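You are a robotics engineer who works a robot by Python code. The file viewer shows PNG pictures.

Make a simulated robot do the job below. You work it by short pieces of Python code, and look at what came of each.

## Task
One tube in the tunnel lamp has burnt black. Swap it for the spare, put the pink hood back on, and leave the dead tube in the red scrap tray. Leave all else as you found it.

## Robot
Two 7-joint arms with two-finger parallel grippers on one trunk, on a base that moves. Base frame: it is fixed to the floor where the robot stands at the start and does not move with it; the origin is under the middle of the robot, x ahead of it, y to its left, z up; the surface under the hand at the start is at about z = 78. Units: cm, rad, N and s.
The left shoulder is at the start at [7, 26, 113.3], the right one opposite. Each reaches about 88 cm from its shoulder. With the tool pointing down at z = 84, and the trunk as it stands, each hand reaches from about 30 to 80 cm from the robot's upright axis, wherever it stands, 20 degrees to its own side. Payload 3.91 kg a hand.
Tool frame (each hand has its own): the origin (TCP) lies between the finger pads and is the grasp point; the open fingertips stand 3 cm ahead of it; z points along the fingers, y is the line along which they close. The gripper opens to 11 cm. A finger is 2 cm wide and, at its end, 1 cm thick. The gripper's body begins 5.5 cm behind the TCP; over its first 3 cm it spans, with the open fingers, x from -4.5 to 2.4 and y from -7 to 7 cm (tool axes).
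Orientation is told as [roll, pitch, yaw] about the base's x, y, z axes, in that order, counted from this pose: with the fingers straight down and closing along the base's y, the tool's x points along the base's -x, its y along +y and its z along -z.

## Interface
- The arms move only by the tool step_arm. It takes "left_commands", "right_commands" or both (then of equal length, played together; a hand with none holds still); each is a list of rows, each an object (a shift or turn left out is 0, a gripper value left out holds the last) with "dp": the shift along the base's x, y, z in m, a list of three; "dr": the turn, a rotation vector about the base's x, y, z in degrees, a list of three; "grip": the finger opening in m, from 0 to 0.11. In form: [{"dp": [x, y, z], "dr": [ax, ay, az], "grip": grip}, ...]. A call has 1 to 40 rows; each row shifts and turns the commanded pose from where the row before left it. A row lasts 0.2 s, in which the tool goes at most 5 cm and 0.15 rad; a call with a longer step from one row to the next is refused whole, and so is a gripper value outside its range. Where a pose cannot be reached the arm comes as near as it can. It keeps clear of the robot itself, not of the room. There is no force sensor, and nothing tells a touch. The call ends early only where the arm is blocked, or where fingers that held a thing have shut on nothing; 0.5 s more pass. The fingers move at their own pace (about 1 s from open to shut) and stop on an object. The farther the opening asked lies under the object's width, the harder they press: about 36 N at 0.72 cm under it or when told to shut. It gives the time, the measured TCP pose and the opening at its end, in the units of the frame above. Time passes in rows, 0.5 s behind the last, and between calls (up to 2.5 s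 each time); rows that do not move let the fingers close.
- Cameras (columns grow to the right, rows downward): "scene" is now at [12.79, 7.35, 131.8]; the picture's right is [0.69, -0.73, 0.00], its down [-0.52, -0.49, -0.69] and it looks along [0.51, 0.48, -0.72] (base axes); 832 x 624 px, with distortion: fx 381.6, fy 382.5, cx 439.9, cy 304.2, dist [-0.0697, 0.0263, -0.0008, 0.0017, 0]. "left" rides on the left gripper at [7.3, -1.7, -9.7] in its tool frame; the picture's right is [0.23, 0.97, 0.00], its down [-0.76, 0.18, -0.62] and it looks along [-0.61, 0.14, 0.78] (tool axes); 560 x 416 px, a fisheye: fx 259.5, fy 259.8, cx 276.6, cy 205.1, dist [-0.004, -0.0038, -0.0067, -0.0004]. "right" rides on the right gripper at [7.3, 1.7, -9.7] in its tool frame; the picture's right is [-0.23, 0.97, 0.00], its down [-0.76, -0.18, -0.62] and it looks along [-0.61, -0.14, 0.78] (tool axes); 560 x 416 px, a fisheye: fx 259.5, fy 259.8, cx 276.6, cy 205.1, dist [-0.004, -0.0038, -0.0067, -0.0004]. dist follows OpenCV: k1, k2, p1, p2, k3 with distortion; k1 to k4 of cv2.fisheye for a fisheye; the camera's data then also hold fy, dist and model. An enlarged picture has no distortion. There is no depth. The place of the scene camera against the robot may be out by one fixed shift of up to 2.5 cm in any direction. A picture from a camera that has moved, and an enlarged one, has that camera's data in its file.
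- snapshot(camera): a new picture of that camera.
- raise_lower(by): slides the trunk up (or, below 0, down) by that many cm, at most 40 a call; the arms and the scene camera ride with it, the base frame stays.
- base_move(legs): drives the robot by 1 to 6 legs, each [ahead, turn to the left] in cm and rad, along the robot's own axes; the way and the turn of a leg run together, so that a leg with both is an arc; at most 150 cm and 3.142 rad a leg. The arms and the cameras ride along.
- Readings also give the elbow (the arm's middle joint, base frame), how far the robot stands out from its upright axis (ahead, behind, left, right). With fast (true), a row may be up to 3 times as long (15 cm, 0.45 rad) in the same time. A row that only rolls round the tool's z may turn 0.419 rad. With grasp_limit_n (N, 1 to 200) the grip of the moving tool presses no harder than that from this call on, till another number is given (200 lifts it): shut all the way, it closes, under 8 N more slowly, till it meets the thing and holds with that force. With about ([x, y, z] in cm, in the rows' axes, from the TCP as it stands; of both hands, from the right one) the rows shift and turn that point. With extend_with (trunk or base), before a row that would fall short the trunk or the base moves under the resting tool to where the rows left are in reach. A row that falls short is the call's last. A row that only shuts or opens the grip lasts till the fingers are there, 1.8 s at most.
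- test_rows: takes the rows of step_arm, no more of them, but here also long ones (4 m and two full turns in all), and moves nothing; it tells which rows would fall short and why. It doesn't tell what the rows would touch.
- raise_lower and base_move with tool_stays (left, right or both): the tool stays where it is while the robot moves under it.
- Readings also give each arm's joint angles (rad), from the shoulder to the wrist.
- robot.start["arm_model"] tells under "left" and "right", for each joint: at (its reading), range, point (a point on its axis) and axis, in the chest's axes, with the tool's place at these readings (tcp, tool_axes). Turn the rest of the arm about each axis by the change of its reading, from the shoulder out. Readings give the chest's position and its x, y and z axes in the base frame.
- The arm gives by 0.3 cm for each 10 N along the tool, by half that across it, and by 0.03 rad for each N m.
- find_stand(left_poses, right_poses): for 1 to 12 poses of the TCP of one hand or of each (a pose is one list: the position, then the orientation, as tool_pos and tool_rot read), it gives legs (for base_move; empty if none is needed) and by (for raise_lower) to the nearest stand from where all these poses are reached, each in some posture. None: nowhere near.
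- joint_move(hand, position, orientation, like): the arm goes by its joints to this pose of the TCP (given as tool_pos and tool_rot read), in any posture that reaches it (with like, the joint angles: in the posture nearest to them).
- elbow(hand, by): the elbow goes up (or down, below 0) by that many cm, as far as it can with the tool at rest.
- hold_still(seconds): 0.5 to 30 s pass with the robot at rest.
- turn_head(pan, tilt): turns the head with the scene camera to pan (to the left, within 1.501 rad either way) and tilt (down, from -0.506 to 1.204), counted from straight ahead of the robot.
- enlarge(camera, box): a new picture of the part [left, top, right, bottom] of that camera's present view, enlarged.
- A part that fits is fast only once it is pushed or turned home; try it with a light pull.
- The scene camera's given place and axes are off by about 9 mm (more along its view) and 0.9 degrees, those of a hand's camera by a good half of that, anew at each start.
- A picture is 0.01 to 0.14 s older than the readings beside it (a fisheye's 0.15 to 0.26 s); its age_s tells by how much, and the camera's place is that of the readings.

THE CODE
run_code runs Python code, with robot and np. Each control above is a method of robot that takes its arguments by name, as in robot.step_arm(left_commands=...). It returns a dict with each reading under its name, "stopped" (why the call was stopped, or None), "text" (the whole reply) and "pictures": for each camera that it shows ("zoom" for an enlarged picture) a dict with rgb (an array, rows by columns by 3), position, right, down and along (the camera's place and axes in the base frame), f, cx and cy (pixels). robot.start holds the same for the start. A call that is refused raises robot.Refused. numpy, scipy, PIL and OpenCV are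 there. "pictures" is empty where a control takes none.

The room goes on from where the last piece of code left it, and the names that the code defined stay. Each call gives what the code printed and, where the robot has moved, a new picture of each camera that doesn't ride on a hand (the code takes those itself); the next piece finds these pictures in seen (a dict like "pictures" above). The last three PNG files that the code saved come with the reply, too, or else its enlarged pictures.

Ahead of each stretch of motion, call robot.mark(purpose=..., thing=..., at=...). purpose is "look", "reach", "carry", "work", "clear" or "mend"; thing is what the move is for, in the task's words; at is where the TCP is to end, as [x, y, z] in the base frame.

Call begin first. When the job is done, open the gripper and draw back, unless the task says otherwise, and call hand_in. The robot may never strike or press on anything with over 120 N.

Request:
begin()

```text
The code runs in /workdir/runs/start0.
time: 0.0
left_tool_pos: [55.38, 26.02, 103.0]
left_tool_rot: [-0.001, 0.0, -0.001]
left_gripper_width: 10.99
left_joint angles: [2.105, 0.511, -1.946, 1.606, -1.459, 0.456, 2.602]
left_elbow: [37.34, 41.71, 129.93]
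right_tool_pos: [45.25, 6.36, 102.91]
right_tool_rot: [0.0, 0.002, 0.0]
right_gripper_width: 10.98
right_joint angles: [2.096, -0.15, -1.723, 1.536, -1.353, 0.527, -3.007]
right_elbow: [39.11, -17.08, 131.64]
trunk travel left (down, up): [-64.3, 29.7]
robot x, y, heading: [0.31, -0.0, -0.005]
stands out: [60.6, 28.4, 49.9, 32.5]
chest position: [0.05, 0.09, 113.27]
chest axes: [[1.0, 0.0, -0.0002], [0.0, 1.0, -0.0002], [0.0002, 0.0002, 1.0]]
head pan, tilt: [0.756, 0.803]
at 0 s; pictures: scene
```

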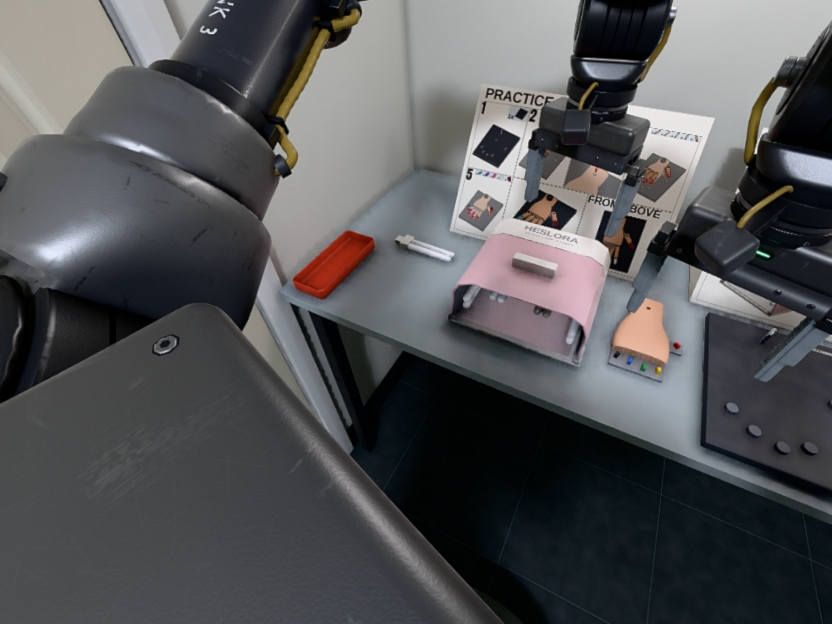

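```python
from PIL import Image
import cv2, json
print({k:v for k,v in robot.start.items() if k not in('pictures','text')})
p=robot.start['pictures']['scene']; print({k:v for k,v in p.items() if k!='rgb'})
def save(p,n): Image.fromarray(np.asarray(p['rgb']).astype('uint8')).save(n)
z1=robot.enlarge(camera='scene',box=[430,200,650,380])['pictures']['zoom']; save(z1,'z1.png'); print({k:v for k,v in z1.items() if k!='rgb'}, z1['rgb'].shape)
l0=robot.snapshot(camera='left')['pictures']['left']; save(l0,'l0.png');print({k:v for k,v in l0.items() if k!='rgb'})
r0=robot.snapshot(camera='right')['pictures']['right']; save(r0,'r0.png')
```

```text
{'stopped': None, 'time': 0.0, 'left_tool_pos': [55.38, 26.02, 103.0], 'left_tool_rot': [-0.001, 0.0, -0.001], 'left_gripper_width': 10.99, 'left_joint angles': [2.105, 0.511, -1.946, 1.606, -1.459, 0.456, 2.602], 'left_elbow': [37.34, 41.71, 129.93], 'right_tool_pos': [45.25, 6.36, 102.91], 'right_tool_rot': [0.0, 0.002, 0.0], 'right_gripper_width': 10.98, 'right_joint angles': [2.096, -0.15, -1.723, 1.536, -1.353, 0.527, -3.007], 'right_elbow': [39.11, -17.08, 131.64], 'trunk travel left (down, up)': [-64.3, 29.7], 'robot x, y, heading': [0.31, -0.0, -0.005], 'stands out': [60.6, 28.4, 49.9, 32.5], 'chest position': [0.05, 0.09, 113.27], 'chest axes': [[1.0, 0.0, -0.0002], [0.0, 1.0, -0.0002], [0.0002, 0.0002, 1.0]], 'head pan, tilt': [0.756, 0.803], 'arm_model': {'left': {'at': [2.10417, 0.51191, -1.94622, 1.60518, -1.45997, 0.45571, 2.60159], 'range': [[-1.15192, 2.96706], [-0.40143, 2.56563], [-2.56563, 2.56563], [0.03491, 2.51327], [-1.46608, 1.46608], [-2.00713, 2.00713], [-3.00197, 3.00197]], 'point': [[6.98, 18.76, 0.01], [6.98, 26.0, 0.01], [15.5, 31.56, 5.05], [37.18, 42.01, 16.53], [52.39, 24.24, 15.59], [55.32, 26.0, 8.63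], [55.32, 26.0, 3.13]], 'axis': [[0.0, -1.0, -0.0002], [-0.5085, -0.0001, 0.861], [-0.7507, -0.4897, -0.4435], [0.3185, 0.3198, -0.8923], [-0.7701, -0.4616, -0.4403], [-0.5141, 0.8577, -0.0001], [-0.0002, 0.0, 1.0]], 'slides': [False, False, False, False, False, False, False], 'tcp': [55.33, 26.0, -10.37], 'tool_axes': [[-1.0, 0.0001, -0.0002], [0.0001, 1.0, 0.0], [0.0002, 0.0, -1.0]]}, 'right': {'at': [2.09579, -0.15027, -1.72299, 1.53572, -1.35176, 0.52639, -3.00807], 'range': [[-1.15192, 2.96706], [-0.40143, 2.56563], [-2.56563, 2.56563], [0.03491, 2.51327], [-1.46608, 1.46608], [-2.00713, 2.00713], [-3.00197, 3.00197]], 'point': [[6.98, -18.8, 0.01], [6.98, -26.03, 0.0], [16.69, -24.34, 5.63], [39.19, -17.34, 18.12], [41.34, 5.8, 15.33], [45.2, 6.32, 8.62], [45.2, 6.32, 3.12]], 'axis': [[0.0, -1.0, -0.0002], [0.5013, 0.0001, -0.8653], [0.8555, 0.1496, 0.4957], [-0.5151, 0.1498, 0.8439], [0.8568, 0.1151, 0.5026], [-0.1333, 0.9911, 0.0002], [0.0002, 0.0002, -1.0]], 'slides': [False, False, False, False, False, False, False], 'tcp': [45.21, 6.33, -10.38], 'tool_axes': [[-1.0, -0.0001, -0.0002], [-0.0001, 1.0, 0.0002], [0.0002, 0.0002, -1.0]]}}}
{'position': array([ 12.79,   7.35, 131.8 ]), 'right': array([ 0.6861, -0.7275,  0.    ]), 'down': array([-0.5235, -0.4937, -0.6944]), 'along': array([ 0.5052,  0.4765, -0.7196]), 'f': 381.6, 'cx': 439.9, 'cy': 304.2, 'fy': 382.5, 'dist': array([-0.0697,  0.0263, -0.0008,  0.0017,  0.    ]), 'model': 'radial', 'age_s': 0.05}
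{'position': array([ 12.79,   7.35, 131.8 ]), 'right': array([ 0.6861, -0.7275,  0.    ]), 'down': array([-0.5235, -0.4937, -0.6944]), 'along': array([ 0.5052,  0.4765, -0.7196]), 'f': 1306.1, 'cx': 66.2, 'cy': 362.8, 'age_s': 0.05} (627, 832, 3)
{'position': array([ 48.08,  24.36, 112.48]), 'right': array([-2.269e-01,  9.740e-01,  5.000e-04]), 'down': array([0.7615, 0.1772, 0.6234]), 'along': array([ 0.6071,  0.1417, -0.7819]), 'f': 259.5, 'cx': 276.6, 'cy': 205.1, 'fy': 259.8, 'dist': array([-0.004 , -0.0038, -0.0067, -0.0004]), 'model': 'fisheye', 'age_s': 0.237}
at 0 s; pictures: z1.png, l0.png, r0.png
```

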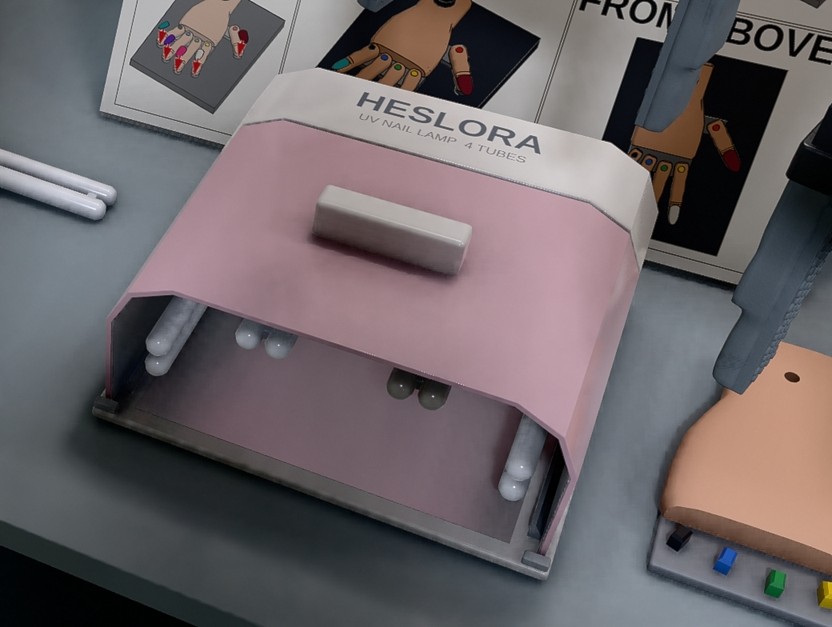

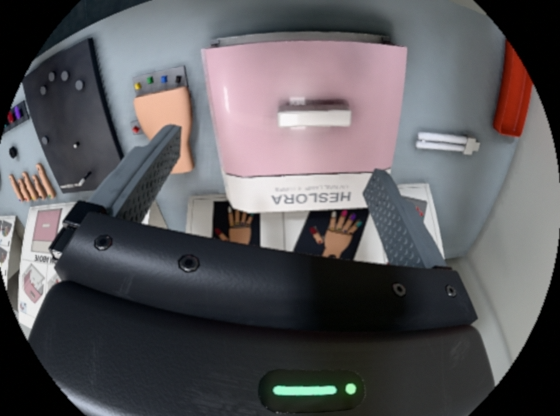

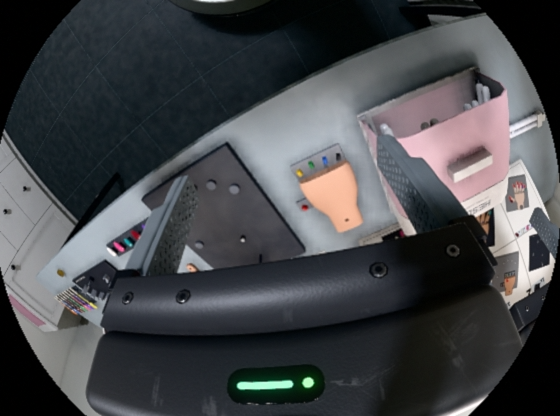

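```python
z2=robot.enlarge(camera='scene',box=[280,200,470,340])['pictures']['zoom']; save(z2,'z2.png')
z3=robot.enlarge(camera='left',box=[390,90,530,195])['pictures']['zoom']; save(z3,'z3.png')
z4=robot.enlarge(camera='left',box=[170,15,450,225])['pictures']['zoom']; save(z4,'z4.png')
for z in (z2,z3,z4): print({k:v for k,v in z.items() if k!='rgb'}, z['rgb'].shape)
```

```text
{'position': array([ 12.79,   7.35, 131.8 ]), 'right': array([ 0.6861, -0.7275,  0.    ]), 'down': array([-0.5235, -0.4937, -0.6944]), 'along': array([ 0.5052,  0.4765, -0.7196]), 'f': 1644.3, 'cx': 701.7, 'cy': 463.2, 'age_s': 0.05} (627, 832, 3)
{'position': array([ 48.08,  24.36, 112.48]), 'right': array([-2.269e-01,  9.740e-01,  5.000e-04]), 'down': array([0.7615, 0.1772, 0.6234]), 'along': array([ 0.6071,  0.1417, -0.7819]), 'f': 427.5, 'cx': -200.3, 'cy': 461.2, 'age_s': 0.237} (560, 560, 3)
{'position': array([ 48.08,  24.36, 112.48]), 'right': array([-2.269e-01,  9.740e-01,  5.000e-04]), 'down': array([0.7615, 0.1772, 0.6234]), 'along': array([ 0.6071,  0.1417, -0.7819]), 'f': 346.3, 'cx': 191.1, 'cy': 465.9, 'age_s': 0.237} (560, 560, 3)
at 0 s; pictures: z2.png, z3.png, z4.png
```

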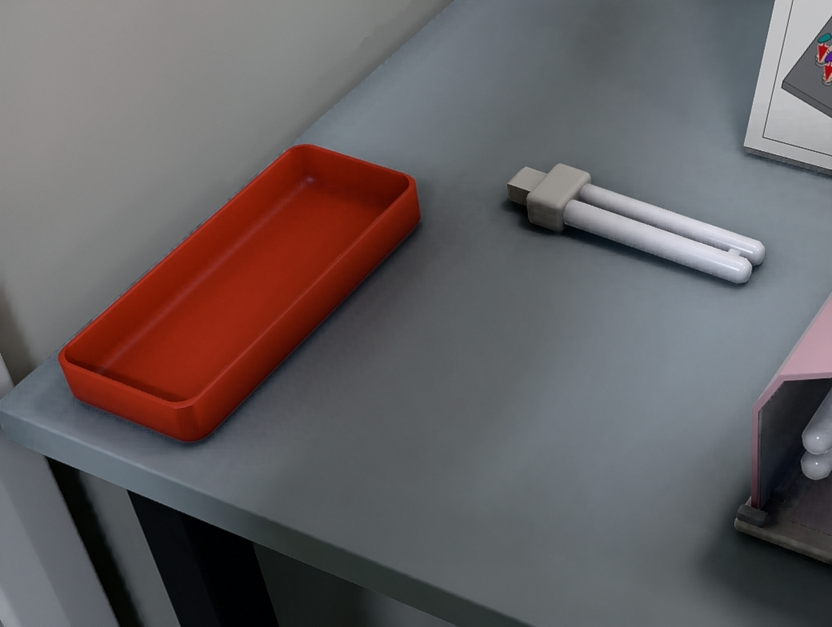

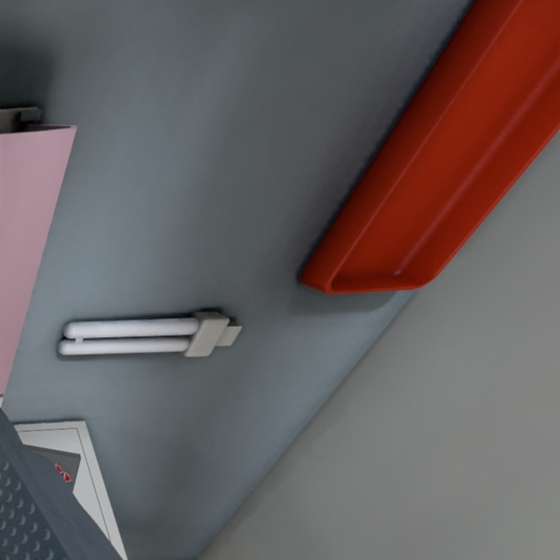

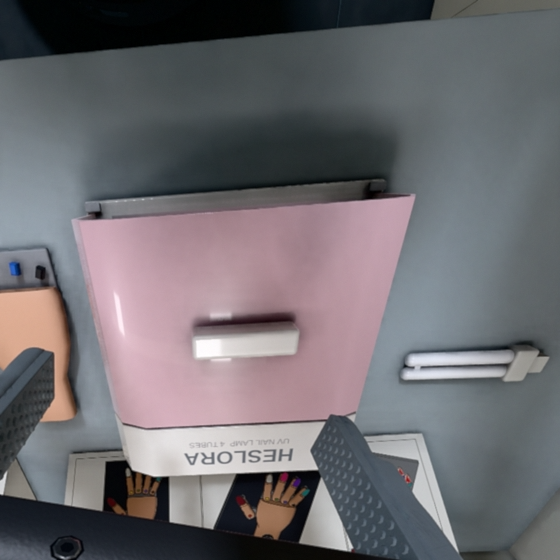

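```python
def ray(p,u,v):
    f=p['f']; fy=p.get('fy',f)
    K=np.array([[f,0,p['cx']],[0,fy,p['cy']],[0,0,1.]])
    pt=np.array([[[u,v]]],float)
    m=p.get('model')
    if m=='fisheye': x,y=cv2.fisheye.undistortPoints(pt,K,np.array(p['dist'],float))[0,0]
    elif m=='radial': x,y=cv2.undistortPoints(pt,K,np.array(p['dist'],float))[0,0]
    else: x,y=(u-p['cx'])/f,(v-p['cy'])/fy
    d=x*np.array(p['right'])+y*np.array(p['down'])+np.array(p['along'])
    return np.array(p['position'],float),d/np.linalg.norm(d)
def onz(p,u,v,z):
    o,d=ray(p,u,v); return o+d*(z-o[2])/d[2]
def tri(*obs):
    A=np.zeros((3,3));b=np.zeros(3);rs=[]
    for p,u,v in obs:
        o,d=ray(p,u,v); M=np.eye(3)-np.outer(d,d);A+=M;b+=M@o;rs.append((o,M))
    X=np.linalg.solve(A,b)
    return X.round(2),[round(float(np.linalg.norm(M@(X-o))),2) for o,M in rs]
def proj(p,X):
    X=np.atleast_2d(X).astype(float)-np.array(p['position'])
    c=np.stack([X@np.array(p['right']),X@np.array(p['down']),X@np.array(p['along'])],1)
    f=p['f']; fy=p.get('fy',f)
    K=np.array([[f,0,p['cx']],[0,fy,p['cy']],[0,0,1.]])
    m=p.get('model')
    if m=='fisheye': return cv2.fisheye.projectPoints(c[None],np.zeros(3),np.zeros(3),K,np.array(p['dist'],float))[0].reshape(-1,2)
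    if m=='radial': return cv2.projectPoints(c,np.zeros(3),np.zeros(3),K,np.array(p['dist'],float))[0].reshape(-1,2)
    return np.stack([c[:,0]/c[:,2]*f+p['cx'],c[:,1]/c[:,2]*fy+p['cy']],1)
np.set_printoptions(suppress=True,precision=3)
print('handle top near-left',tri((z1,316,205),(z4,299,331)))
print('handle top far-left',tri((z1,328,185),(z4,297,354)))
print('handle top near-right',tri((z1,464,250),(z4,193,338)))
print('handle top far-right',tri((z1,473,226),(z4,195,358)))
print('hood front left shoulder',tri((z1,128,293),(z4,415,194)))
print('hood front right shoulder',tri((z1,565,437),(z4,78,221)))
print('hood back left shoulder',tri((z1,243,124),(z4,356,412)))
print('hood back right shoulder',tri((z1,631,233),(z4,122,424)))
print('base front left',tri((z1,94,408),(z4,386,179)))
print('base front right',tri((z1,547,574),(z4,85,202)))
print('spare tip near',tri((z2,749,272),(z4,406,360)),tri((z2,749,272),(z3,64,330)))
print('spare tip far',tri((z2,763,254),(z3,59,347)))
print('spare cap top far corner',tri((z2,590,175),(z3,186,357)))
print('spare plug top far end corner',tri((z2,525,167),(z3,231,346)))
print('spare plug top near end corner',tri((z2,508,183),(z3,241,327)))
print('tray far right top',tri((z2,413,177),(z3,327,292)))
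print('poster corner',tri((z2,745,150),(z3,84,421)))
for n,uv in dict(tl=(298,143),tr=(416,176),bl=(57,356),br=(190,408)).items(): print(n,onz(z2,*uv,81))
print('tray base',onz(z2,195,443,78),onz(z2,421,222,78),onz(z2,76,398,78))
print('table edge',onz(z2,0,411,78),onz(z2,540,627,78),onz(z2,455,0,78),onz(z1,0,522,78),onz(z1,235,627,78))
print('poster',onz(z2,745,152,78),onz(z2,832,175,78))
```

```text
handle top near-left (array([51.96, 29.96, 96.22]), [0.36, 0.36])
handle top far-left (array([52.81, 30.07, 96.78]), [0.39, 0.39])
handle top near-right (array([53.99, 24.7 , 95.55]), [1.13, 1.13])
handle top far-right (array([54.66, 24.92, 96.33]), [1.16, 1.16])
hood front left shoulder (array([45.84, 34.66, 91.91]), [0.06, 0.06])
hood front right shoulder (array([51.33, 17.7 , 91.02]), [1.5, 1.5])
hood back left shoulder (array([55.6 , 36.03, 95.15]), [0.23, 0.23])
hood back right shoulder (array([62.31, 21.2 , 92.72]), [1.78, 1.78])
base front left (array([44.84, 35.93, 84.31]), [0.2, 0.2])
base front right (array([51.06, 16.15, 83.27]), [1.56, 1.56])
spare tip near (array([54.38, 43.44, 86.29]), [0.36, 0.36]) (array([54.36, 43.39, 86.3 ]), [0.39, 0.39])
spare tip far (array([55.34, 43.48, 86.66]), [0.38, 0.38])
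spare cap top far corner (array([54.34, 53.1 , 86.1 ]), [0.74, 0.74])
spare plug top far end corner (array([53.16, 56.26, 85.47]), [0.84, 0.84])
spare plug top near end corner (array([51.93, 56.07, 85.28]), [0.88, 0.88])
tray far right top (array([48.84, 59.14, 85.62]), [0.95, 0.95])
poster corner (array([59.92, 48.61, 86.99]), [0.59, 0.59])
tl [50.926 72.656 81.   ]
tr [53.326 65.861 81.   ]
bl [33.155 67.16  81.   ]
br [35.353 59.841 81.   ]
tray base [35.504 60.823 78.   ] [53.276 65.973 78.   ] [33.381 67.435 78.   ]
table edge [30.454 69.254 78.   ] [39.089 41.376 78.   ] [69.233 81.761 78.   ] [39.991 37.667 78.   ] [43.315 25.028 78.   ]
poster [69.715 57.729 78.   ] [71.398 52.826 78.   ]
at 0 s; pictures: none, as the robot has not moved
```

```python
z5=robot.enlarge(camera='right',box=[350,50,550,230])['pictures']['zoom']; save(z5,'z5.png')
z6=robot.enlarge(camera='right',box=[170,130,380,270])['pictures']['zoom']; save(z6,'z6.png')
z7=robot.enlarge(camera='left',box=[20,30,230,200])['pictures']['zoom']; save(z7,'z7.png')
for z in (z5,z6,z7): print({k:v for k,v in z.items() if k!='rgb'}, z['rgb'].shape)
```

```text
{'position': array([ 38.08,   8.11, 112.54]), 'right': array([0.228, 0.974, 0.001]), 'down': array([ 0.761, -0.179,  0.623]), 'along': array([ 0.607, -0.141, -0.782]), 'f': 242.0, 'cx': 41.0, 'cy': 518.7, 'age_s': 0.21} (560, 560, 3)
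{'position': array([ 38.08,   8.11, 112.54]), 'right': array([0.228, 0.974, 0.001]), 'down': array([ 0.761, -0.179,  0.623]), 'along': array([ 0.607, -0.141, -0.782]), 'f': 633.0, 'cx': 284.8, 'cy': 294.0, 'age_s': 0.21} (560, 560, 3)
{'position': array([ 48.08,  24.36, 112.48]), 'right': array([-0.227,  0.974,  0.001]), 'down': array([0.761, 0.177, 0.623]), 'along': array([ 0.607,  0.142, -0.782]), 'f': 263.6, 'cx': 565.2, 'cy': 565.2, 'age_s': 0.237} (560, 560, 3)
at 0 s; pictures: z5.png, z6.png, z7.png
```

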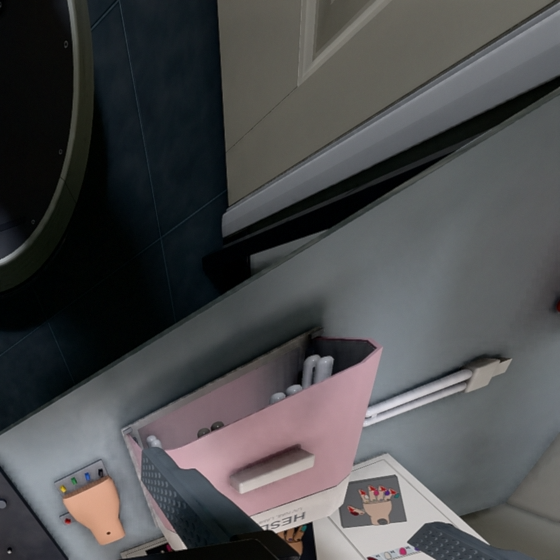

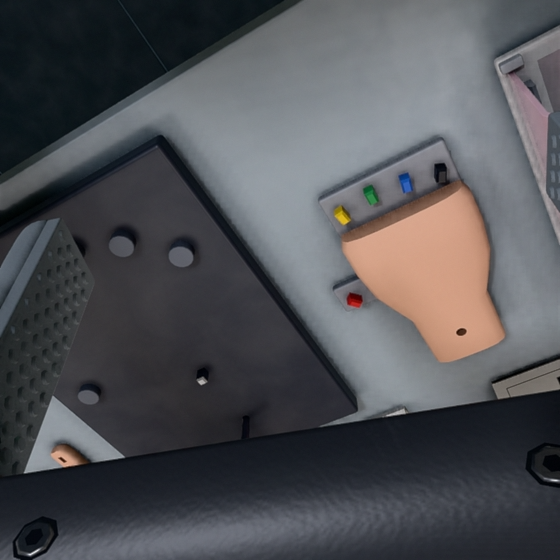

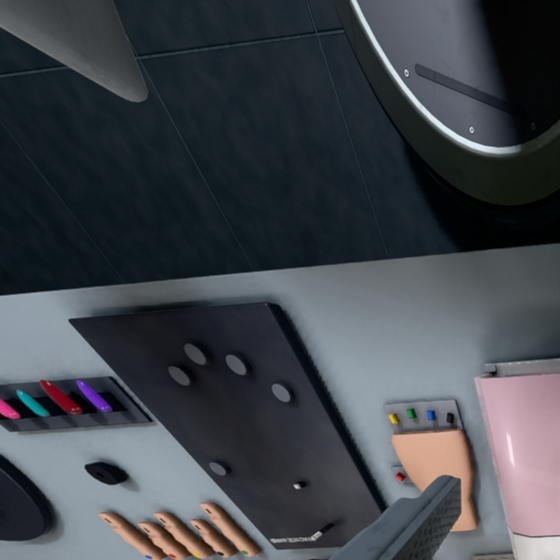

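```python
z8=robot.enlarge(camera='scene',box=[590,290,830,480])['pictures']['zoom']; save(z8,'z8.png')
z9=robot.enlarge(camera='scene',box=[440,70,730,290])['pictures']['zoom']; save(z9,'z9.png')
```

```text
at 0 s; pictures: z8.png, z9.png
```

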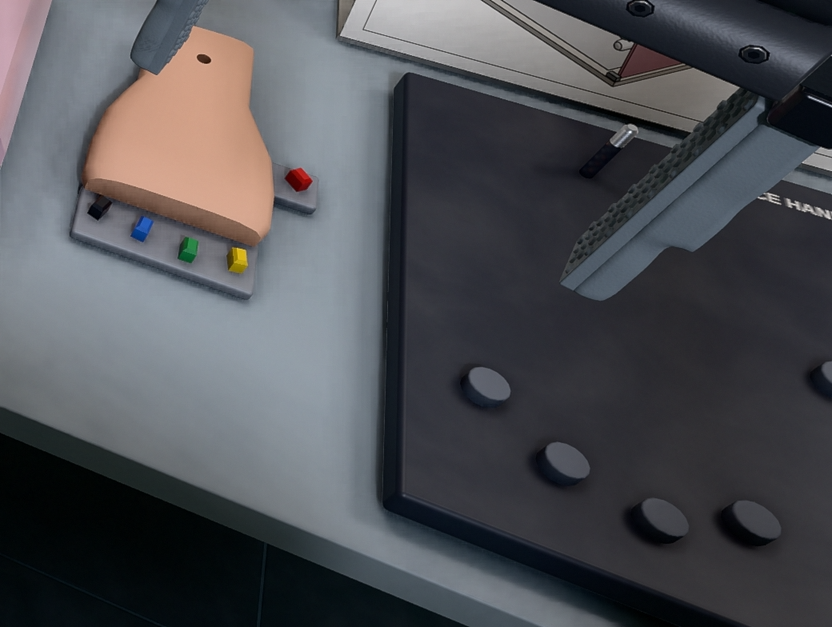

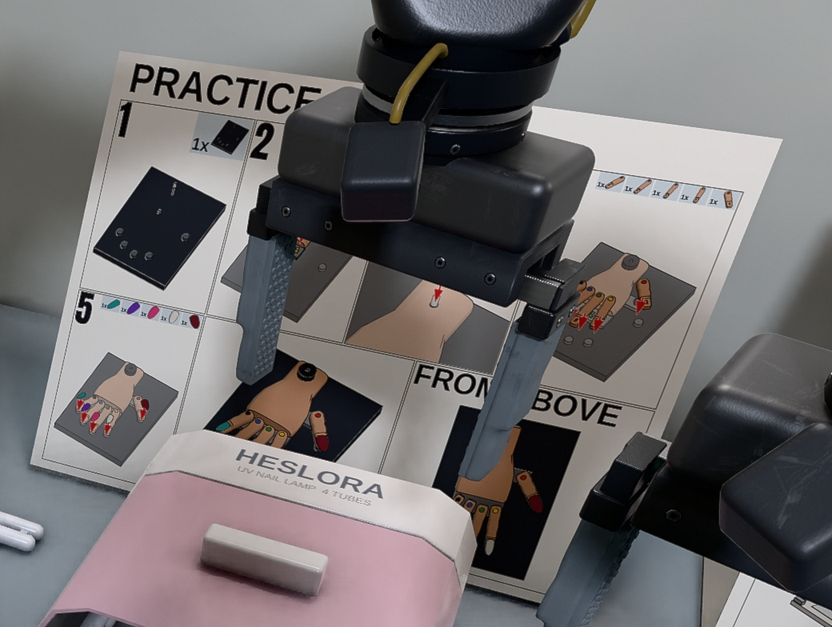

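```python
LM={
'blue':[('s',z8,143,226),('l',z7,431,414),('r',z6,406,182)],
'green':[('s',z8,190,247),('l',z7,411,413),('r',z6,371,194)],
'yellow':[('s',z8,238,258),('l',z7,393,418),('r',z6,342,214)],
'red':[('s',z8,299,178),('l',z7,400,476),('r',z6,355,300)],
'hole':[('s',z8,204,59),('r',z6,461,332)],
'd1':[('s',z8,488,383),('l',z7,281,392),('r',z6,181,255)],
'd2':[('s',z8,566,460),('l',z7,236,364),('r',z6,121,244)],
'd3':[('s',z8,664,517),('l',z7,194,353)],
'd4':[('s',z8,756,519),('l',z7,179,375)],
'd5':[('l',z7,218,468),('r',z6,88,395)],
'pin':[('l',z7,296,486),('r',z6,202,380)],
'bcorner':[('s',z8,402,494),('l',z7,268,304),('r',z6,158,145)],
'hFL':[('s',z1,128,293),('l',z4,415,194),('r',z5,382,347)],
'hNL':[('s',z1,316,205),('l',z4,299,331),('r',z5,314,455)],
'hFarL':[('s',z1,328,185),('l',z4,297,354),('r',z5,313,466)],
'hNR':[('s',z1,464,250),('l',z4,193,338),('r',z5,238,483)],
'hFR':[('s',z1,473,226),('l',z4,195,358),('r',z5,241,493)],
'bFR':[('s',z1,547,574),('l',z4,85,202),('r',z6,495,60)],
'poster':[('s',z2,745,150),('l',z3,84,421),('r',z5,387,454)],
'plug':[('s',z2,508,183),('l',z3,241,327),('r',z5,511,359)],
'cap':[('s',z2,590,175),('l',z3,186,357),('r',z5,466,392)],
}
for k,v in LM.items():
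    d={o[0]:o[1:] for o in v}
    print(k,[ (a+b,tri(d[a],d[b])) for a,b in ('lr','sl','sr') if a in d and b in d])
```

```text
blue [('lr', (array([56.56, 11.09, 79.92]), [0.37, 0.37])), ('sl', (array([56.56, 10.87, 83.35]), [1.97, 1.97])), ('sr', (array([49.2 ,  9.38, 93.15]), [0.39, 0.39]))]
green [('lr', (array([56.93,  9.  , 79.9 ]), [0.33, 0.33])), ('sl', (array([57.09,  8.74, 83.  ]), [2.04, 2.04])), ('sr', (array([49.31,  7.9 , 93.33]), [0.64, 0.64]))]
yellow [('lr', (array([57.82,  7.1 , 80.04]), [0.3, 0.3])), ('sl', (array([58.09,  6.78, 82.81]), [2.07, 2.07])), ('sr', (array([49.85,  6.59, 93.45]), [0.84, 0.84]))]
red [('lr', (array([64.49,  6.8 , 79.99]), [0.34, 0.34])), ('sl', (array([64.55,  6.43, 82.82]), [2.25, 2.25])), ('sr', (array([49.46,  6.6 , 98.74]), [0.88, 0.88]))]
hole [('sr', (array([ 46.86,   9.74, 103.54]), [0.21, 0.21]))]
d1 [('lr', (array([57.52, -2.66, 81.44]), [0.34, 0.34])), ('sl', (array([58.36, -3.61, 82.97]), [2.29, 2.29])), ('sr', (array([54.21, -2.13, 88.62]), [1.75, 1.75]))]
d2 [('lr', (array([55.98, -5.84, 81.43]), [0.33, 0.33])), ('sl', (array([56.92, -7.01, 82.72]), [2.31, 2.31])), ('sr', (array([54.42, -5.71, 86.55]), [1.89, 1.89]))]
d3 [('sl', (array([ 56.93, -10.51,  82.61]), [2.34, 2.34]))]
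d4 [('sl', (array([ 59.32, -13.24,  82.47]), [2.43, 2.43]))]
d5 [('lr', (array([ 67.63, -13.15,  81.37]), [0.34, 0.34]))]
pin [('lr', (array([67.66, -4.6 , 81.82]), [0.29, 0.29]))]
bcorner [('lr', (array([50.85, -1.76, 80.59]), [0.39, 0.39])), ('sl', (array([51.62, -2.67, 82.05]), [2.18, 2.18])), ('sr', (array([49.27, -1.74, 86.56]), [1.58, 1.58]))]
hFL [('lr', (array([45.75, 36.52, 87.36]), [0.48, 0.48])), ('sl', (array([45.84, 34.66, 91.91]), [0.06, 0.06])), ('sr', (array([46.03, 34.67, 90.12]), [1.25, 1.25]))]
hNL [('lr', (array([53.7 , 32.45, 89.84]), [0.39, 0.39])), ('sl', (array([51.96, 29.96, 96.22]), [0.36, 0.36])), ('sr', (array([52.64, 29.73, 93.88]), [1.43, 1.43]))]
hFarL [('lr', (array([55.15, 33.02, 89.69]), [0.37, 0.37])), ('sl', (array([52.81, 30.07, 96.78]), [0.39, 0.39])), ('sr', (array([53.71, 29.94, 94.14]), [1.53, 1.53]))]
hNR [('lr', (array([55.69, 26.06, 89.55]), [0.29, 0.29])), ('sl', (array([53.99, 24.7 , 95.55]), [1.13, 1.13])), ('sr', (array([52.34, 22.4 , 95.96]), [1.32, 1.32]))]
hFR [('lr', (array([56.87, 26.46, 89.88]), [0.31, 0.31])), ('sl', (array([54.66, 24.92, 96.33]), [1.16, 1.16])), ('sr', (array([53.33, 22.74, 96.28]), [1.42, 1.42]))]
bFR [('lr', (array([50.92, 16.44, 79.29]), [0.36, 0.36])), ('sl', (array([51.06, 16.15, 83.27]), [1.56, 1.56])), ('sr', (array([47.44, 13.94, 88.95]), [0.05, 0.05]))]
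poster [('lr', (array([64.12, 55.49, 78.26]), [0.5, 0.5])), ('sl', (array([59.92, 48.61, 86.99]), [0.59, 0.59])), ('sr', (array([63.39, 52.3 , 82.02]), [1.64, 1.64]))]
plug [('lr', (array([52.96, 60.58, 79.53]), [0.57, 0.57])), ('sl', (array([51.93, 56.07, 85.28]), [0.88, 0.88])), ('sr', (array([53.61, 59.08, 81.76]), [1.67, 1.67]))]
cap [('lr', (array([56.15, 58.79, 79.18]), [0.52, 0.52])), ('sl', (array([54.34, 53.1 , 86.1 ]), [0.74, 0.74])), ('sr', (array([56.12, 55.84, 82.52]), [1.68, 1.68]))]
at 0 s; pictures: none, as the robot has not moved
```

```python
za=robot.enlarge(camera='scene',box=[505,140,655,250])['pictures']['zoom']; 
zb=robot.enlarge(camera='scene',box=[610,250,810,400])['pictures']['zoom']; 
zc=robot.enlarge(camera='left',box=[110,100,440,290])['pictures']['zoom']; 
def overlay(p,pts,n,lines=(),col=(0,255,0),sc=1):
    im=np.ascontiguousarray(np.asarray(p['rgb']).astype('uint8')).copy()
    if sc!=1: im=cv2.resize(im,None,fx=sc,fy=sc,interpolation=cv2.INTER_CUBIC)
    f=lambda q:(int(round(((q[0]+.5)*sc-.5)*16)),int(round(((q[1]+.5)*sc-.5)*16)))
    if len(pts):
        for q in proj(p,np.array(pts)):
            if abs(q).max()<5000: cv2.circle(im,f(q),2*16,col,-1,cv2.LINE_AA,4)
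    for L in lines:
        Q=proj(p,np.array(L))
        for a,b in zip(Q[:-1],Q[1:]):
            if max(abs(a).max(),abs(b).max())<5000: cv2.line(im,f(a),f(b),col,1,cv2.LINE_AA,4)
    Image.fromarray(im).save(n)
tips=lambda c:[[c[0]+dx,c[1]+dy,c[2]-3] for dx in(-1,1) for dy in(-6.5,-5.5,5.5,6.5)]
overlay(za,tips([55.38,26.02,103]),'za.png');overlay(zb,tips([45.25,6.36,102.91]),'zb.png');overlay(zc,tips([55.38,26.02,103]),'zc.png',sc=1.5)
```

```text
at 0 s; pictures: za.png, zb.png, zc.png
```

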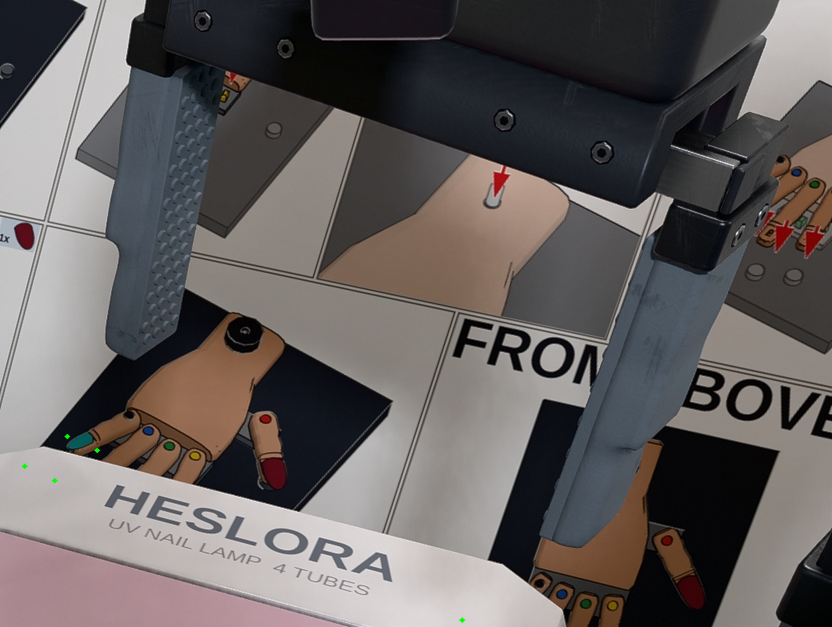

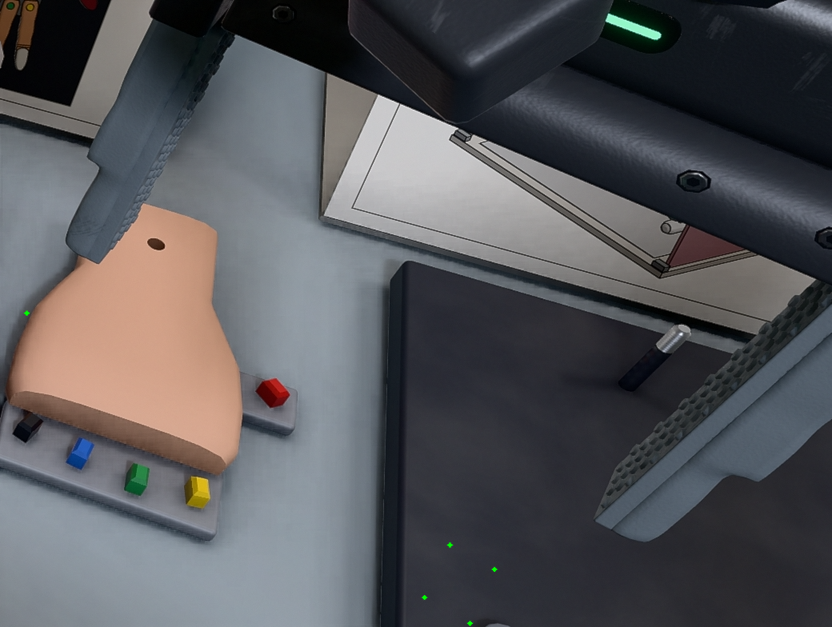

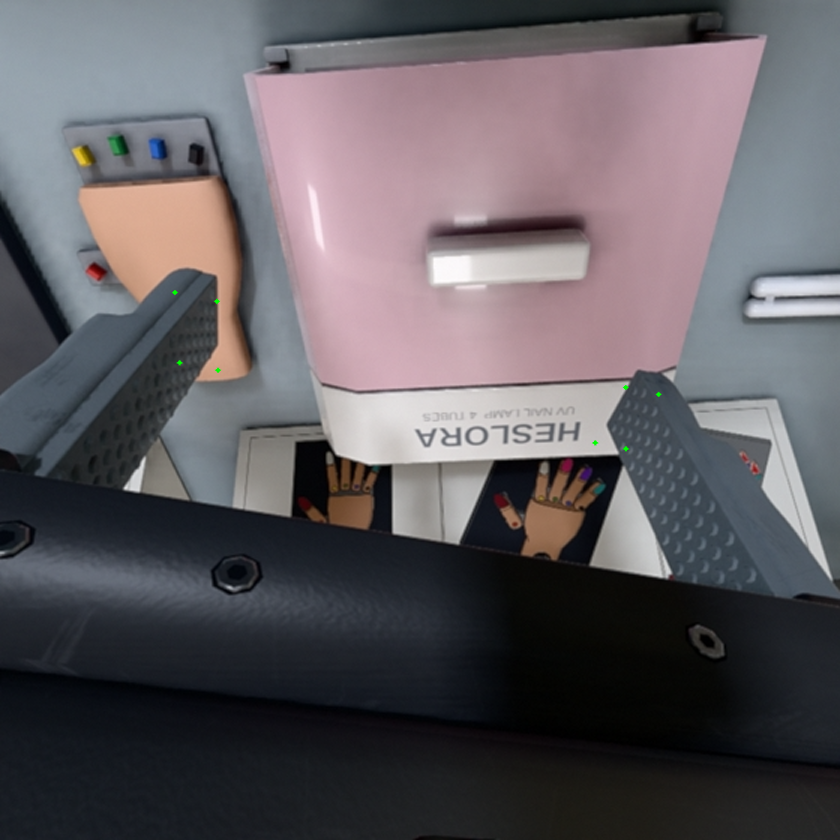

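```python
def mont(ps,n,sc=1):
    ims=[np.asarray(p['rgb']).astype('uint8') for p in ps]
    im=np.concatenate(ims,1)
    if sc!=1: im=cv2.resize(im,None,fx=sc,fy=sc,interpolation=cv2.INTER_CUBIC)
    Image.fromarray(im).save(n)
E=lambda c,b: robot.enlarge(camera=c,box=b)['pictures']['zoom']
lf1=E('left',[135,105,215,185]);lf2=E('left',[335,145,415,225]);rf1=E('right',[150,160,230,240]);rf2=E('right',[345,115,425,195])
mont([lf1,lf2],'lf.png');mont([rf1,rf2],'rf.png')
print(lf1['rgb'].shape)
```

```text
(560, 560, 3)
at 0 s; pictures: lf.png, rf.png
```

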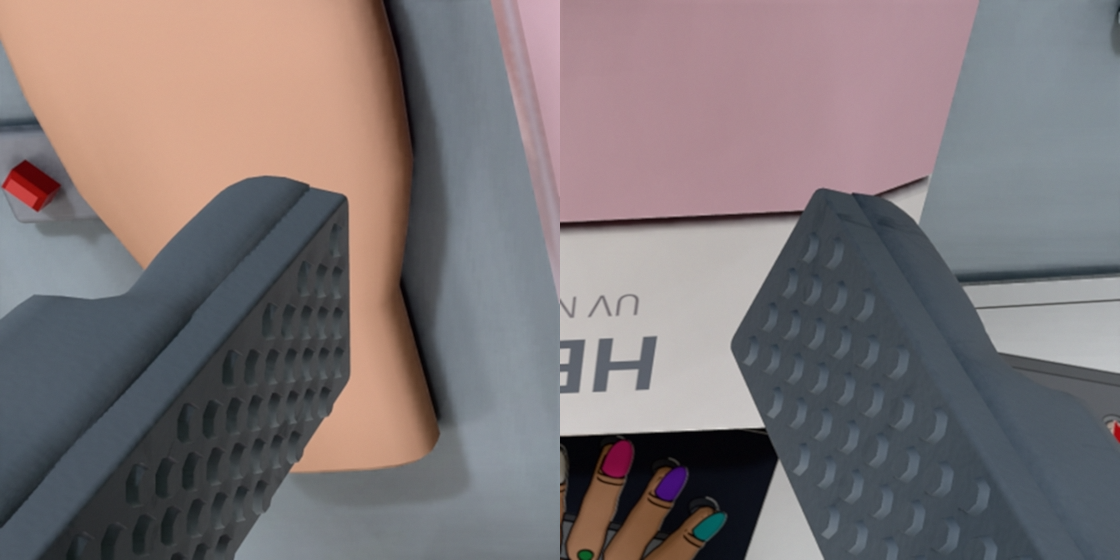

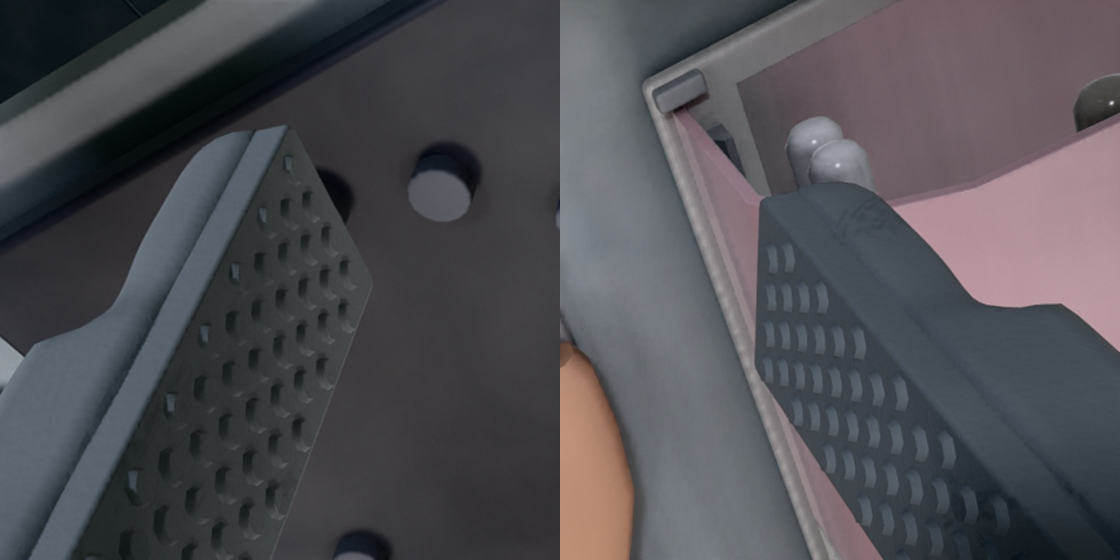

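```python
from scipy.optimize import least_squares
from scipy.spatial.transform import Rotation as Rot
def corr(p,c):
    B=np.stack([p['right'],p['down'],p['along']],1).astype(float)
    q=dict(p); q['position']=np.array(p['position'])+B@c[:3]
    B2=B@Rot.from_rotvec(np.radians(c[3:])).as_matrix()
    q['right'],q['down'],q['along']=B2.T
    return q
cL=np.array([55.38,26.02,100.]);cR=np.array([45.25,6.36,99.91])
KN=[('s',za,134,360,cL+[-1,5.5,0]),('s',za,177,330,cL+[1,5.5,0]),('s',za,541,536,cL+[-1,-5.5,0]),
('s',zb,97,263,cR+[-1,5.5,0]),('s',zb,137,221,cR+[1,5.5,0]),('s',zb,595,519,cR+[-1,-5.5,0]),('s',zb,612,473,cR+[1,-5.5,0]),
('l',lf1,349,195,cL+[-1,-5.5,0]),('l',lf1,351,380,cL+[1,-5.5,0]),('l',lf2,818-560,186,cL+[-1,5.5,0]),('l',lf2,729-560,346,cL+[1,5.5,0]),
('r',rf1,290,123,cR+[-1,-5.5,0]),('r',rf1,374,284,cR+[1,-5.5,0]),('r',rf2,760-560,197,cR+[-1,5.5,0]),('r',rf2,754-560,374,cR+[1,5.5,0])]
CAL={k:np.zeros(6) for k in 'slr'}
def camdir(p,u,v):
    o,d=ray(p,u,v);B=np.stack([p['right'],p['down'],p['along']],1).astype(float)
    return o,B,np.linalg.solve(B,d)
def BA(LM,KN,extra=None,verbose=True):
    names=list(LM)
    X0=np.array([tri(*[(corr(o[1],CAL[o[0]]),o[2],o[3]) for o in LM[n]])[0] for n in names])
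    ob=[(i,'slr'.index(o[0]),*camdir(*o[1:4])) for i,n in enumerate(names) for o in LM[n]]+[(-1-j,'slr'.index(o[0]),*camdir(*o[1:4])) for j,o in enumerate(KN)]
    I=np.array([o[0] for o in ob]);C=np.array([o[1] for o in ob]);O=np.array([o[2] for o in ob]);B=np.array([o[3] for o in ob]);D=np.array([o[4] for o in ob])
    KX=np.array([k[4] for k in KN])[::-1]
    sig=np.array([[1.6]*3+[.6]*3,[.33]*3+[.33]*3,[.33]*3+[.33]*3])
    def res(x,raw=False):
        c=x[:18].reshape(3,6);X=np.vstack([x[18:].reshape(-1,3),KX])
        R=Rot.from_rotvec(np.radians(c[:,3:])).as_matrix()
        o=O+np.einsum('nij,nj->ni',B,c[C,:3]);d=np.einsum('nij,njk,nk->ni',B,R[C],D)
        w=X[I]-o;r=np.linalg.norm(w,axis=1,keepdims=True)
        e=np.cross(d,w)
        if raw: return np.linalg.norm(e,axis=1)
        s=np.where(I[:,None]<0,0.06,np.sqrt((r*0.0015)**2+0.04**2))
        out=[(e/s).ravel(),(c/sig).ravel()]
        if extra: out.append(extra(dict(zip(names,X))))
        return np.concatenate(out)
    s=least_squares(res,np.concatenate([np.concatenate([CAL[k] for k in 'slr']),X0.ravel()]),loss='soft_l1',f_scale=2)
    for k,c in zip('slr',s.x[:18].reshape(3,6)): CAL[k]=c; print(k,c)
    e=res(s.x,True);X=s.x[18:].reshape(-1,3)
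    if verbose:
        for i,n in enumerate(names): print(n,X[i].round(2),e[I==i].round(2))
        print('known',e[I<0].round(2))
    return dict(zip(names,X))
PTS=BA(LM,KN)
S=lambda p:corr(p,CAL['s']);L=lambda p:corr(p,CAL['l']);Rr=lambda p:corr(p,CAL['r'])
```

```text
s [-0.85   2.245  2.842 -0.164 -0.765  0.315]
l [-0.139  0.434  0.369 -0.297 -0.166 -0.34 ]
r [-0.615 -0.091 -0.162 -0.206  0.661  0.173]
blue [57.29 10.88 79.3 ] [0.07 0.04 0.03]
green [57.68  8.73 79.25] [0.07 0.01 0.03]
yellow [58.61  6.78 79.34] [0.04 0.03 0.04]
red [65.43  6.51 79.37] [0.01 0.03 0.03]
hole [69.52 13.26 80.  ] [0.02 0.01]
d1 [58.42 -3.37 80.55] [0.01 0.01 0.01]
d2 [56.85 -6.68 80.5 ] [0.   0.01 0.01]
d3 [ 56.8  -10.06  80.57] [0.02 0.01]
d4 [ 59.16 -12.67  80.52] [0. 0.]
d5 [ 68.88 -14.15  80.54] [0. 0.]
pin [68.82 -5.26 81.11] [0.02 0.02]
bcorner [51.54 -2.5  79.6 ] [0.03 0.04 0.03]
hFL [46.05 36.97 86.76] [0.07 0.03 0.06]
hNL [54.15 32.66 89.59] [0.05 0.01 0.04]
hFarL [55.56 33.13 89.63] [0.05 0.01 0.02]
hNR [56.22 26.14 89.34] [0.04 0.02 0.04]
hFR [57.37 26.53 89.75] [0.08 0.02 0.03]
bFR [51.49 16.35 78.7 ] [0.11 0.01 0.06]
poster [64.31 55.41 78.55] [0.16 0.02 0.12]
plug [53.31 61.19 79.27] [0.1  0.04 0.01]
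cap [56.37 58.68 79.47] [0.05 0.03 0.07]
known [0.04 0.06 0.15 0.14 0.12 0.06 0.22 0.03 0.04 0.04 0.02 0.03 0.01 0.04
 0.04]
at 0 s; pictures: none, as the robot has not moved
```

```python
def ortho(p,z,x0,x1,y0,y1,n,sc=12,grid=5):
    # up = +x, left = +y
    xs=x1-(np.arange(int((x1-x0)*sc))+.5)/sc; ys=y1-(np.arange(int((y1-y0)*sc))+.5)/sc
    XX,YY=np.meshgrid(xs,ys,indexing='ij')
    Q=proj(p,np.stack([XX.ravel(),YY.ravel(),np.full(XX.size,z)],1)).reshape(*XX.shape,2).astype('float32')
    im=cv2.remap(np.asarray(p['rgb']).astype('uint8'),Q[...,0],Q[...,1],cv2.INTER_CUBIC)
    o=im.copy()
    for x in np.arange(np.ceil(x0/grid)*grid,x1,grid):
        r=int(round((x1-x)*sc-.5));cv2.line(o,(0,r),(im.shape[1],r),(255,255,0),1)
    for y in np.arange(np.ceil(y0/grid)*grid,y1,grid):
        c=int(round((y1-y)*sc-.5));cv2.line(o,(c,0),(c,im.shape[0]),(255,255,0),1)
    im=cv2.addWeighted(im,.75,o,.25,0)
    for x in np.arange(np.ceil(x0/grid)*grid,x1,grid): cv2.putText(im,'%g'%x,(2,int((x1-x)*sc)-2),0,.4,(255,255,0),1)
    for y in np.arange(np.ceil(y0/grid)*grid,y1,grid): cv2.putText(im,'%g'%y,(int((y1-y)*sc)+2,12),0,.4,(255,255,0),1)
    Image.fromarray(im).save(n)
zw=E('scene',[270,140,720,470]);save(zw,'zw.png')
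ortho(S(zw),78,25,90,-5,85,'o.png',sc=11)
print(tri((S(z2),749,272),(L(z3),64,330)),tri((S(z2),763,254),(L(z3),59,347)))
print('tray',tri((S(z2),413,177),(L(z3),327,292)))
for n,uv in dict(tl=(298,143),tr=(416,176),bl=(57,356),br=(190,408)).items(): print(n,onz(S(z2),*uv,80.6))
print('tray base',onz(S(z2),195,443,78),onz(S(z2),421,222,78),onz(S(z2),76,398,78))
zt=E('scene',[445,270,600,375]);save(zt,'zt.png')
```

```text
(array([56.9 , 48.3 , 78.65]), [0.13, 0.13]) (array([58.26, 48.68, 78.74]), [0.1, 0.1])
tray (array([49.56, 63.76, 80.42]), [0.07, 0.07])
tl [47.394 70.067 80.6  ]
tr [49.621 63.614 80.6  ]
bl [30.8   64.995 80.6  ]
br [32.873 58.035 80.6  ]
tray base [32.891 58.765 78.   ] [49.388 63.509 78.   ] [30.898 65.023 78.   ]
at 0 s; pictures: zw.png, o.png, zt.png
```

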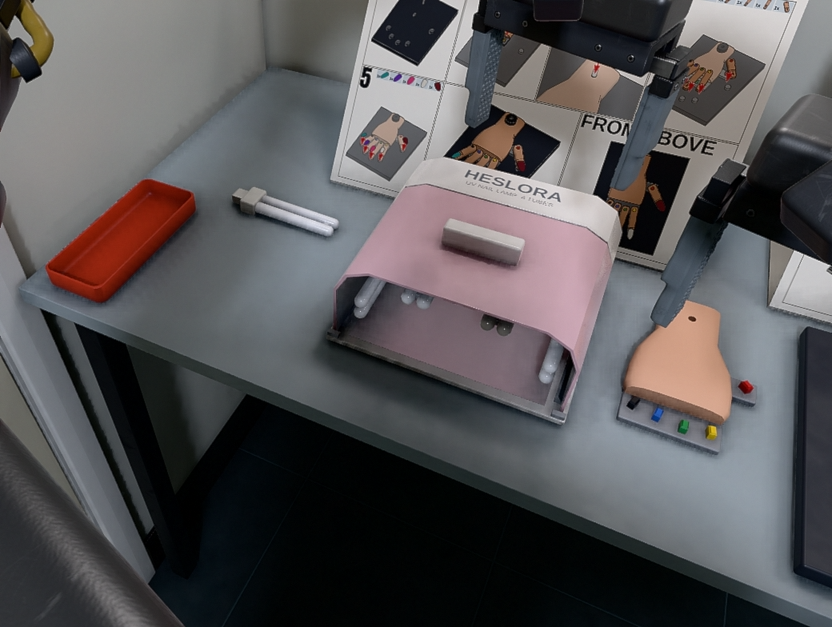

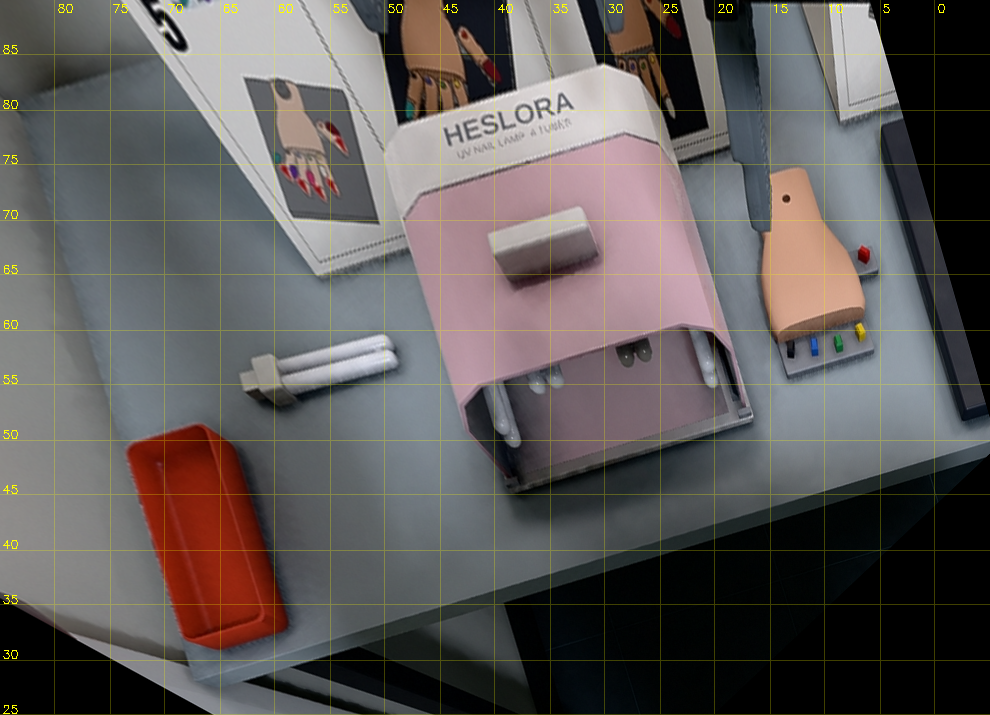

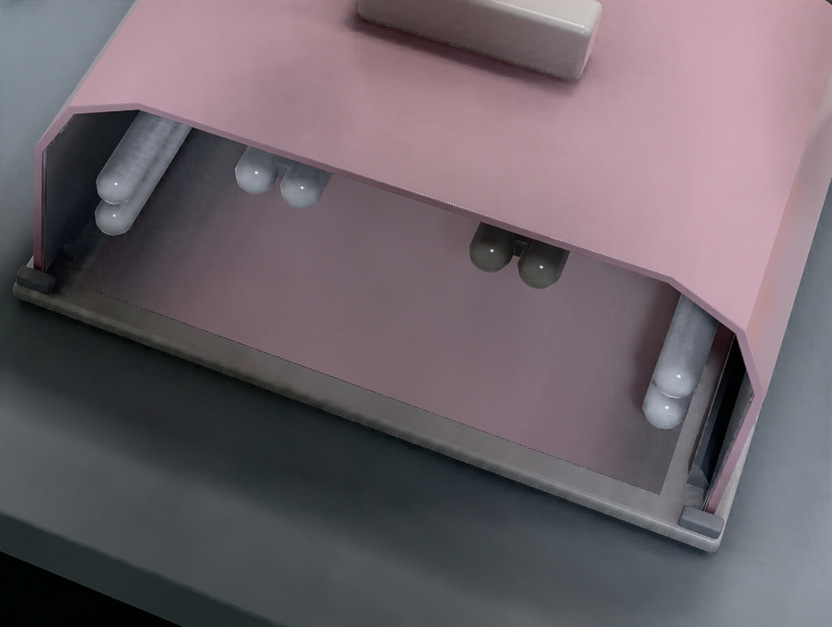

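```python
zf=E('scene',[260,240,520,480]);
im=(255*(np.asarray(zf['rgb'])/255.)**0.55).astype('uint8');Image.fromarray(im).save('zf.png')
zg=E('scene',[270,0,570,310]);save(zg,'zg.png')
AM=robot.start['arm_model']
def fk(h,q):
    m=AM[h];R=np.eye(3);t=np.zeros(3);pts=[];axs=[]
    for i in range(7):
        a=np.array(m['axis'][i]);a=a/np.linalg.norm(a);p=np.array(m['point'][i])
        pts.append(R@p+t);axs.append(R@a)
        Ri=Rot.from_rotvec(a*(q[i]-m['at'][i])).as_matrix()
        t=R@(p-Ri@p)+t;R=R@Ri
    return R@np.array(m['tcp'])+t,R@np.array(m['tool_axes']).T,np.array(pts),np.array(axs)
R0=np.diag([-1.,1,-1])
def RT(r,p,y): return Rot.from_euler('xyz',[r,p,y]).as_matrix()@R0
print(fk('left',robot.start['left_joint angles'])[:3])
y=np.radians(16)
Lp=[[62,27,87.3,0,0,y],[57,25.5,87.3,0,0,y],[44,65,84,0,0,y],[54.8,59,81.3,0,0,y+1.57]]
for ry in (y,y+1.57,y-1.57):
    print(ry,robot.find_stand(left_poses=Lp,right_poses=[[55.8,29.6,91,0,0,ry],[55.8,29.6,102,0,0,ry]])['text'])
```

```text
(array([ 55.329,  25.931, -10.334]), array([[-1.   ,  0.002,  0.001],
       [ 0.002,  1.   , -0.   ],
       [-0.001, -0.   , -1.   ]]), array([[ 6.98 , 18.76 ,  0.01 ],
       [ 6.98 , 26.   ,  0.01 ],
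       [15.5  , 31.551,  5.06 ],
       [37.179, 41.978, 16.563],
       [52.361, 24.184, 15.623],
       [55.302, 25.937,  8.666],
       [55.307, 25.935,  3.166]]))
0.2792526803190927 legs: [[0.0, 0.983], [27.04, 0.0], [0.0, -0.983]]
by: 20.0
1.8492526803190927 legs: [[0.0, 0.983], [27.04, 0.0], [0.0, -0.983]]
by: 20.0
-1.2907473196809074 legs: [[0.0, 0.983], [27.04, 0.0], [0.0, -0.983]]
by: 20.0
at 0 s; pictures: scene, zf.png, zg.png
```

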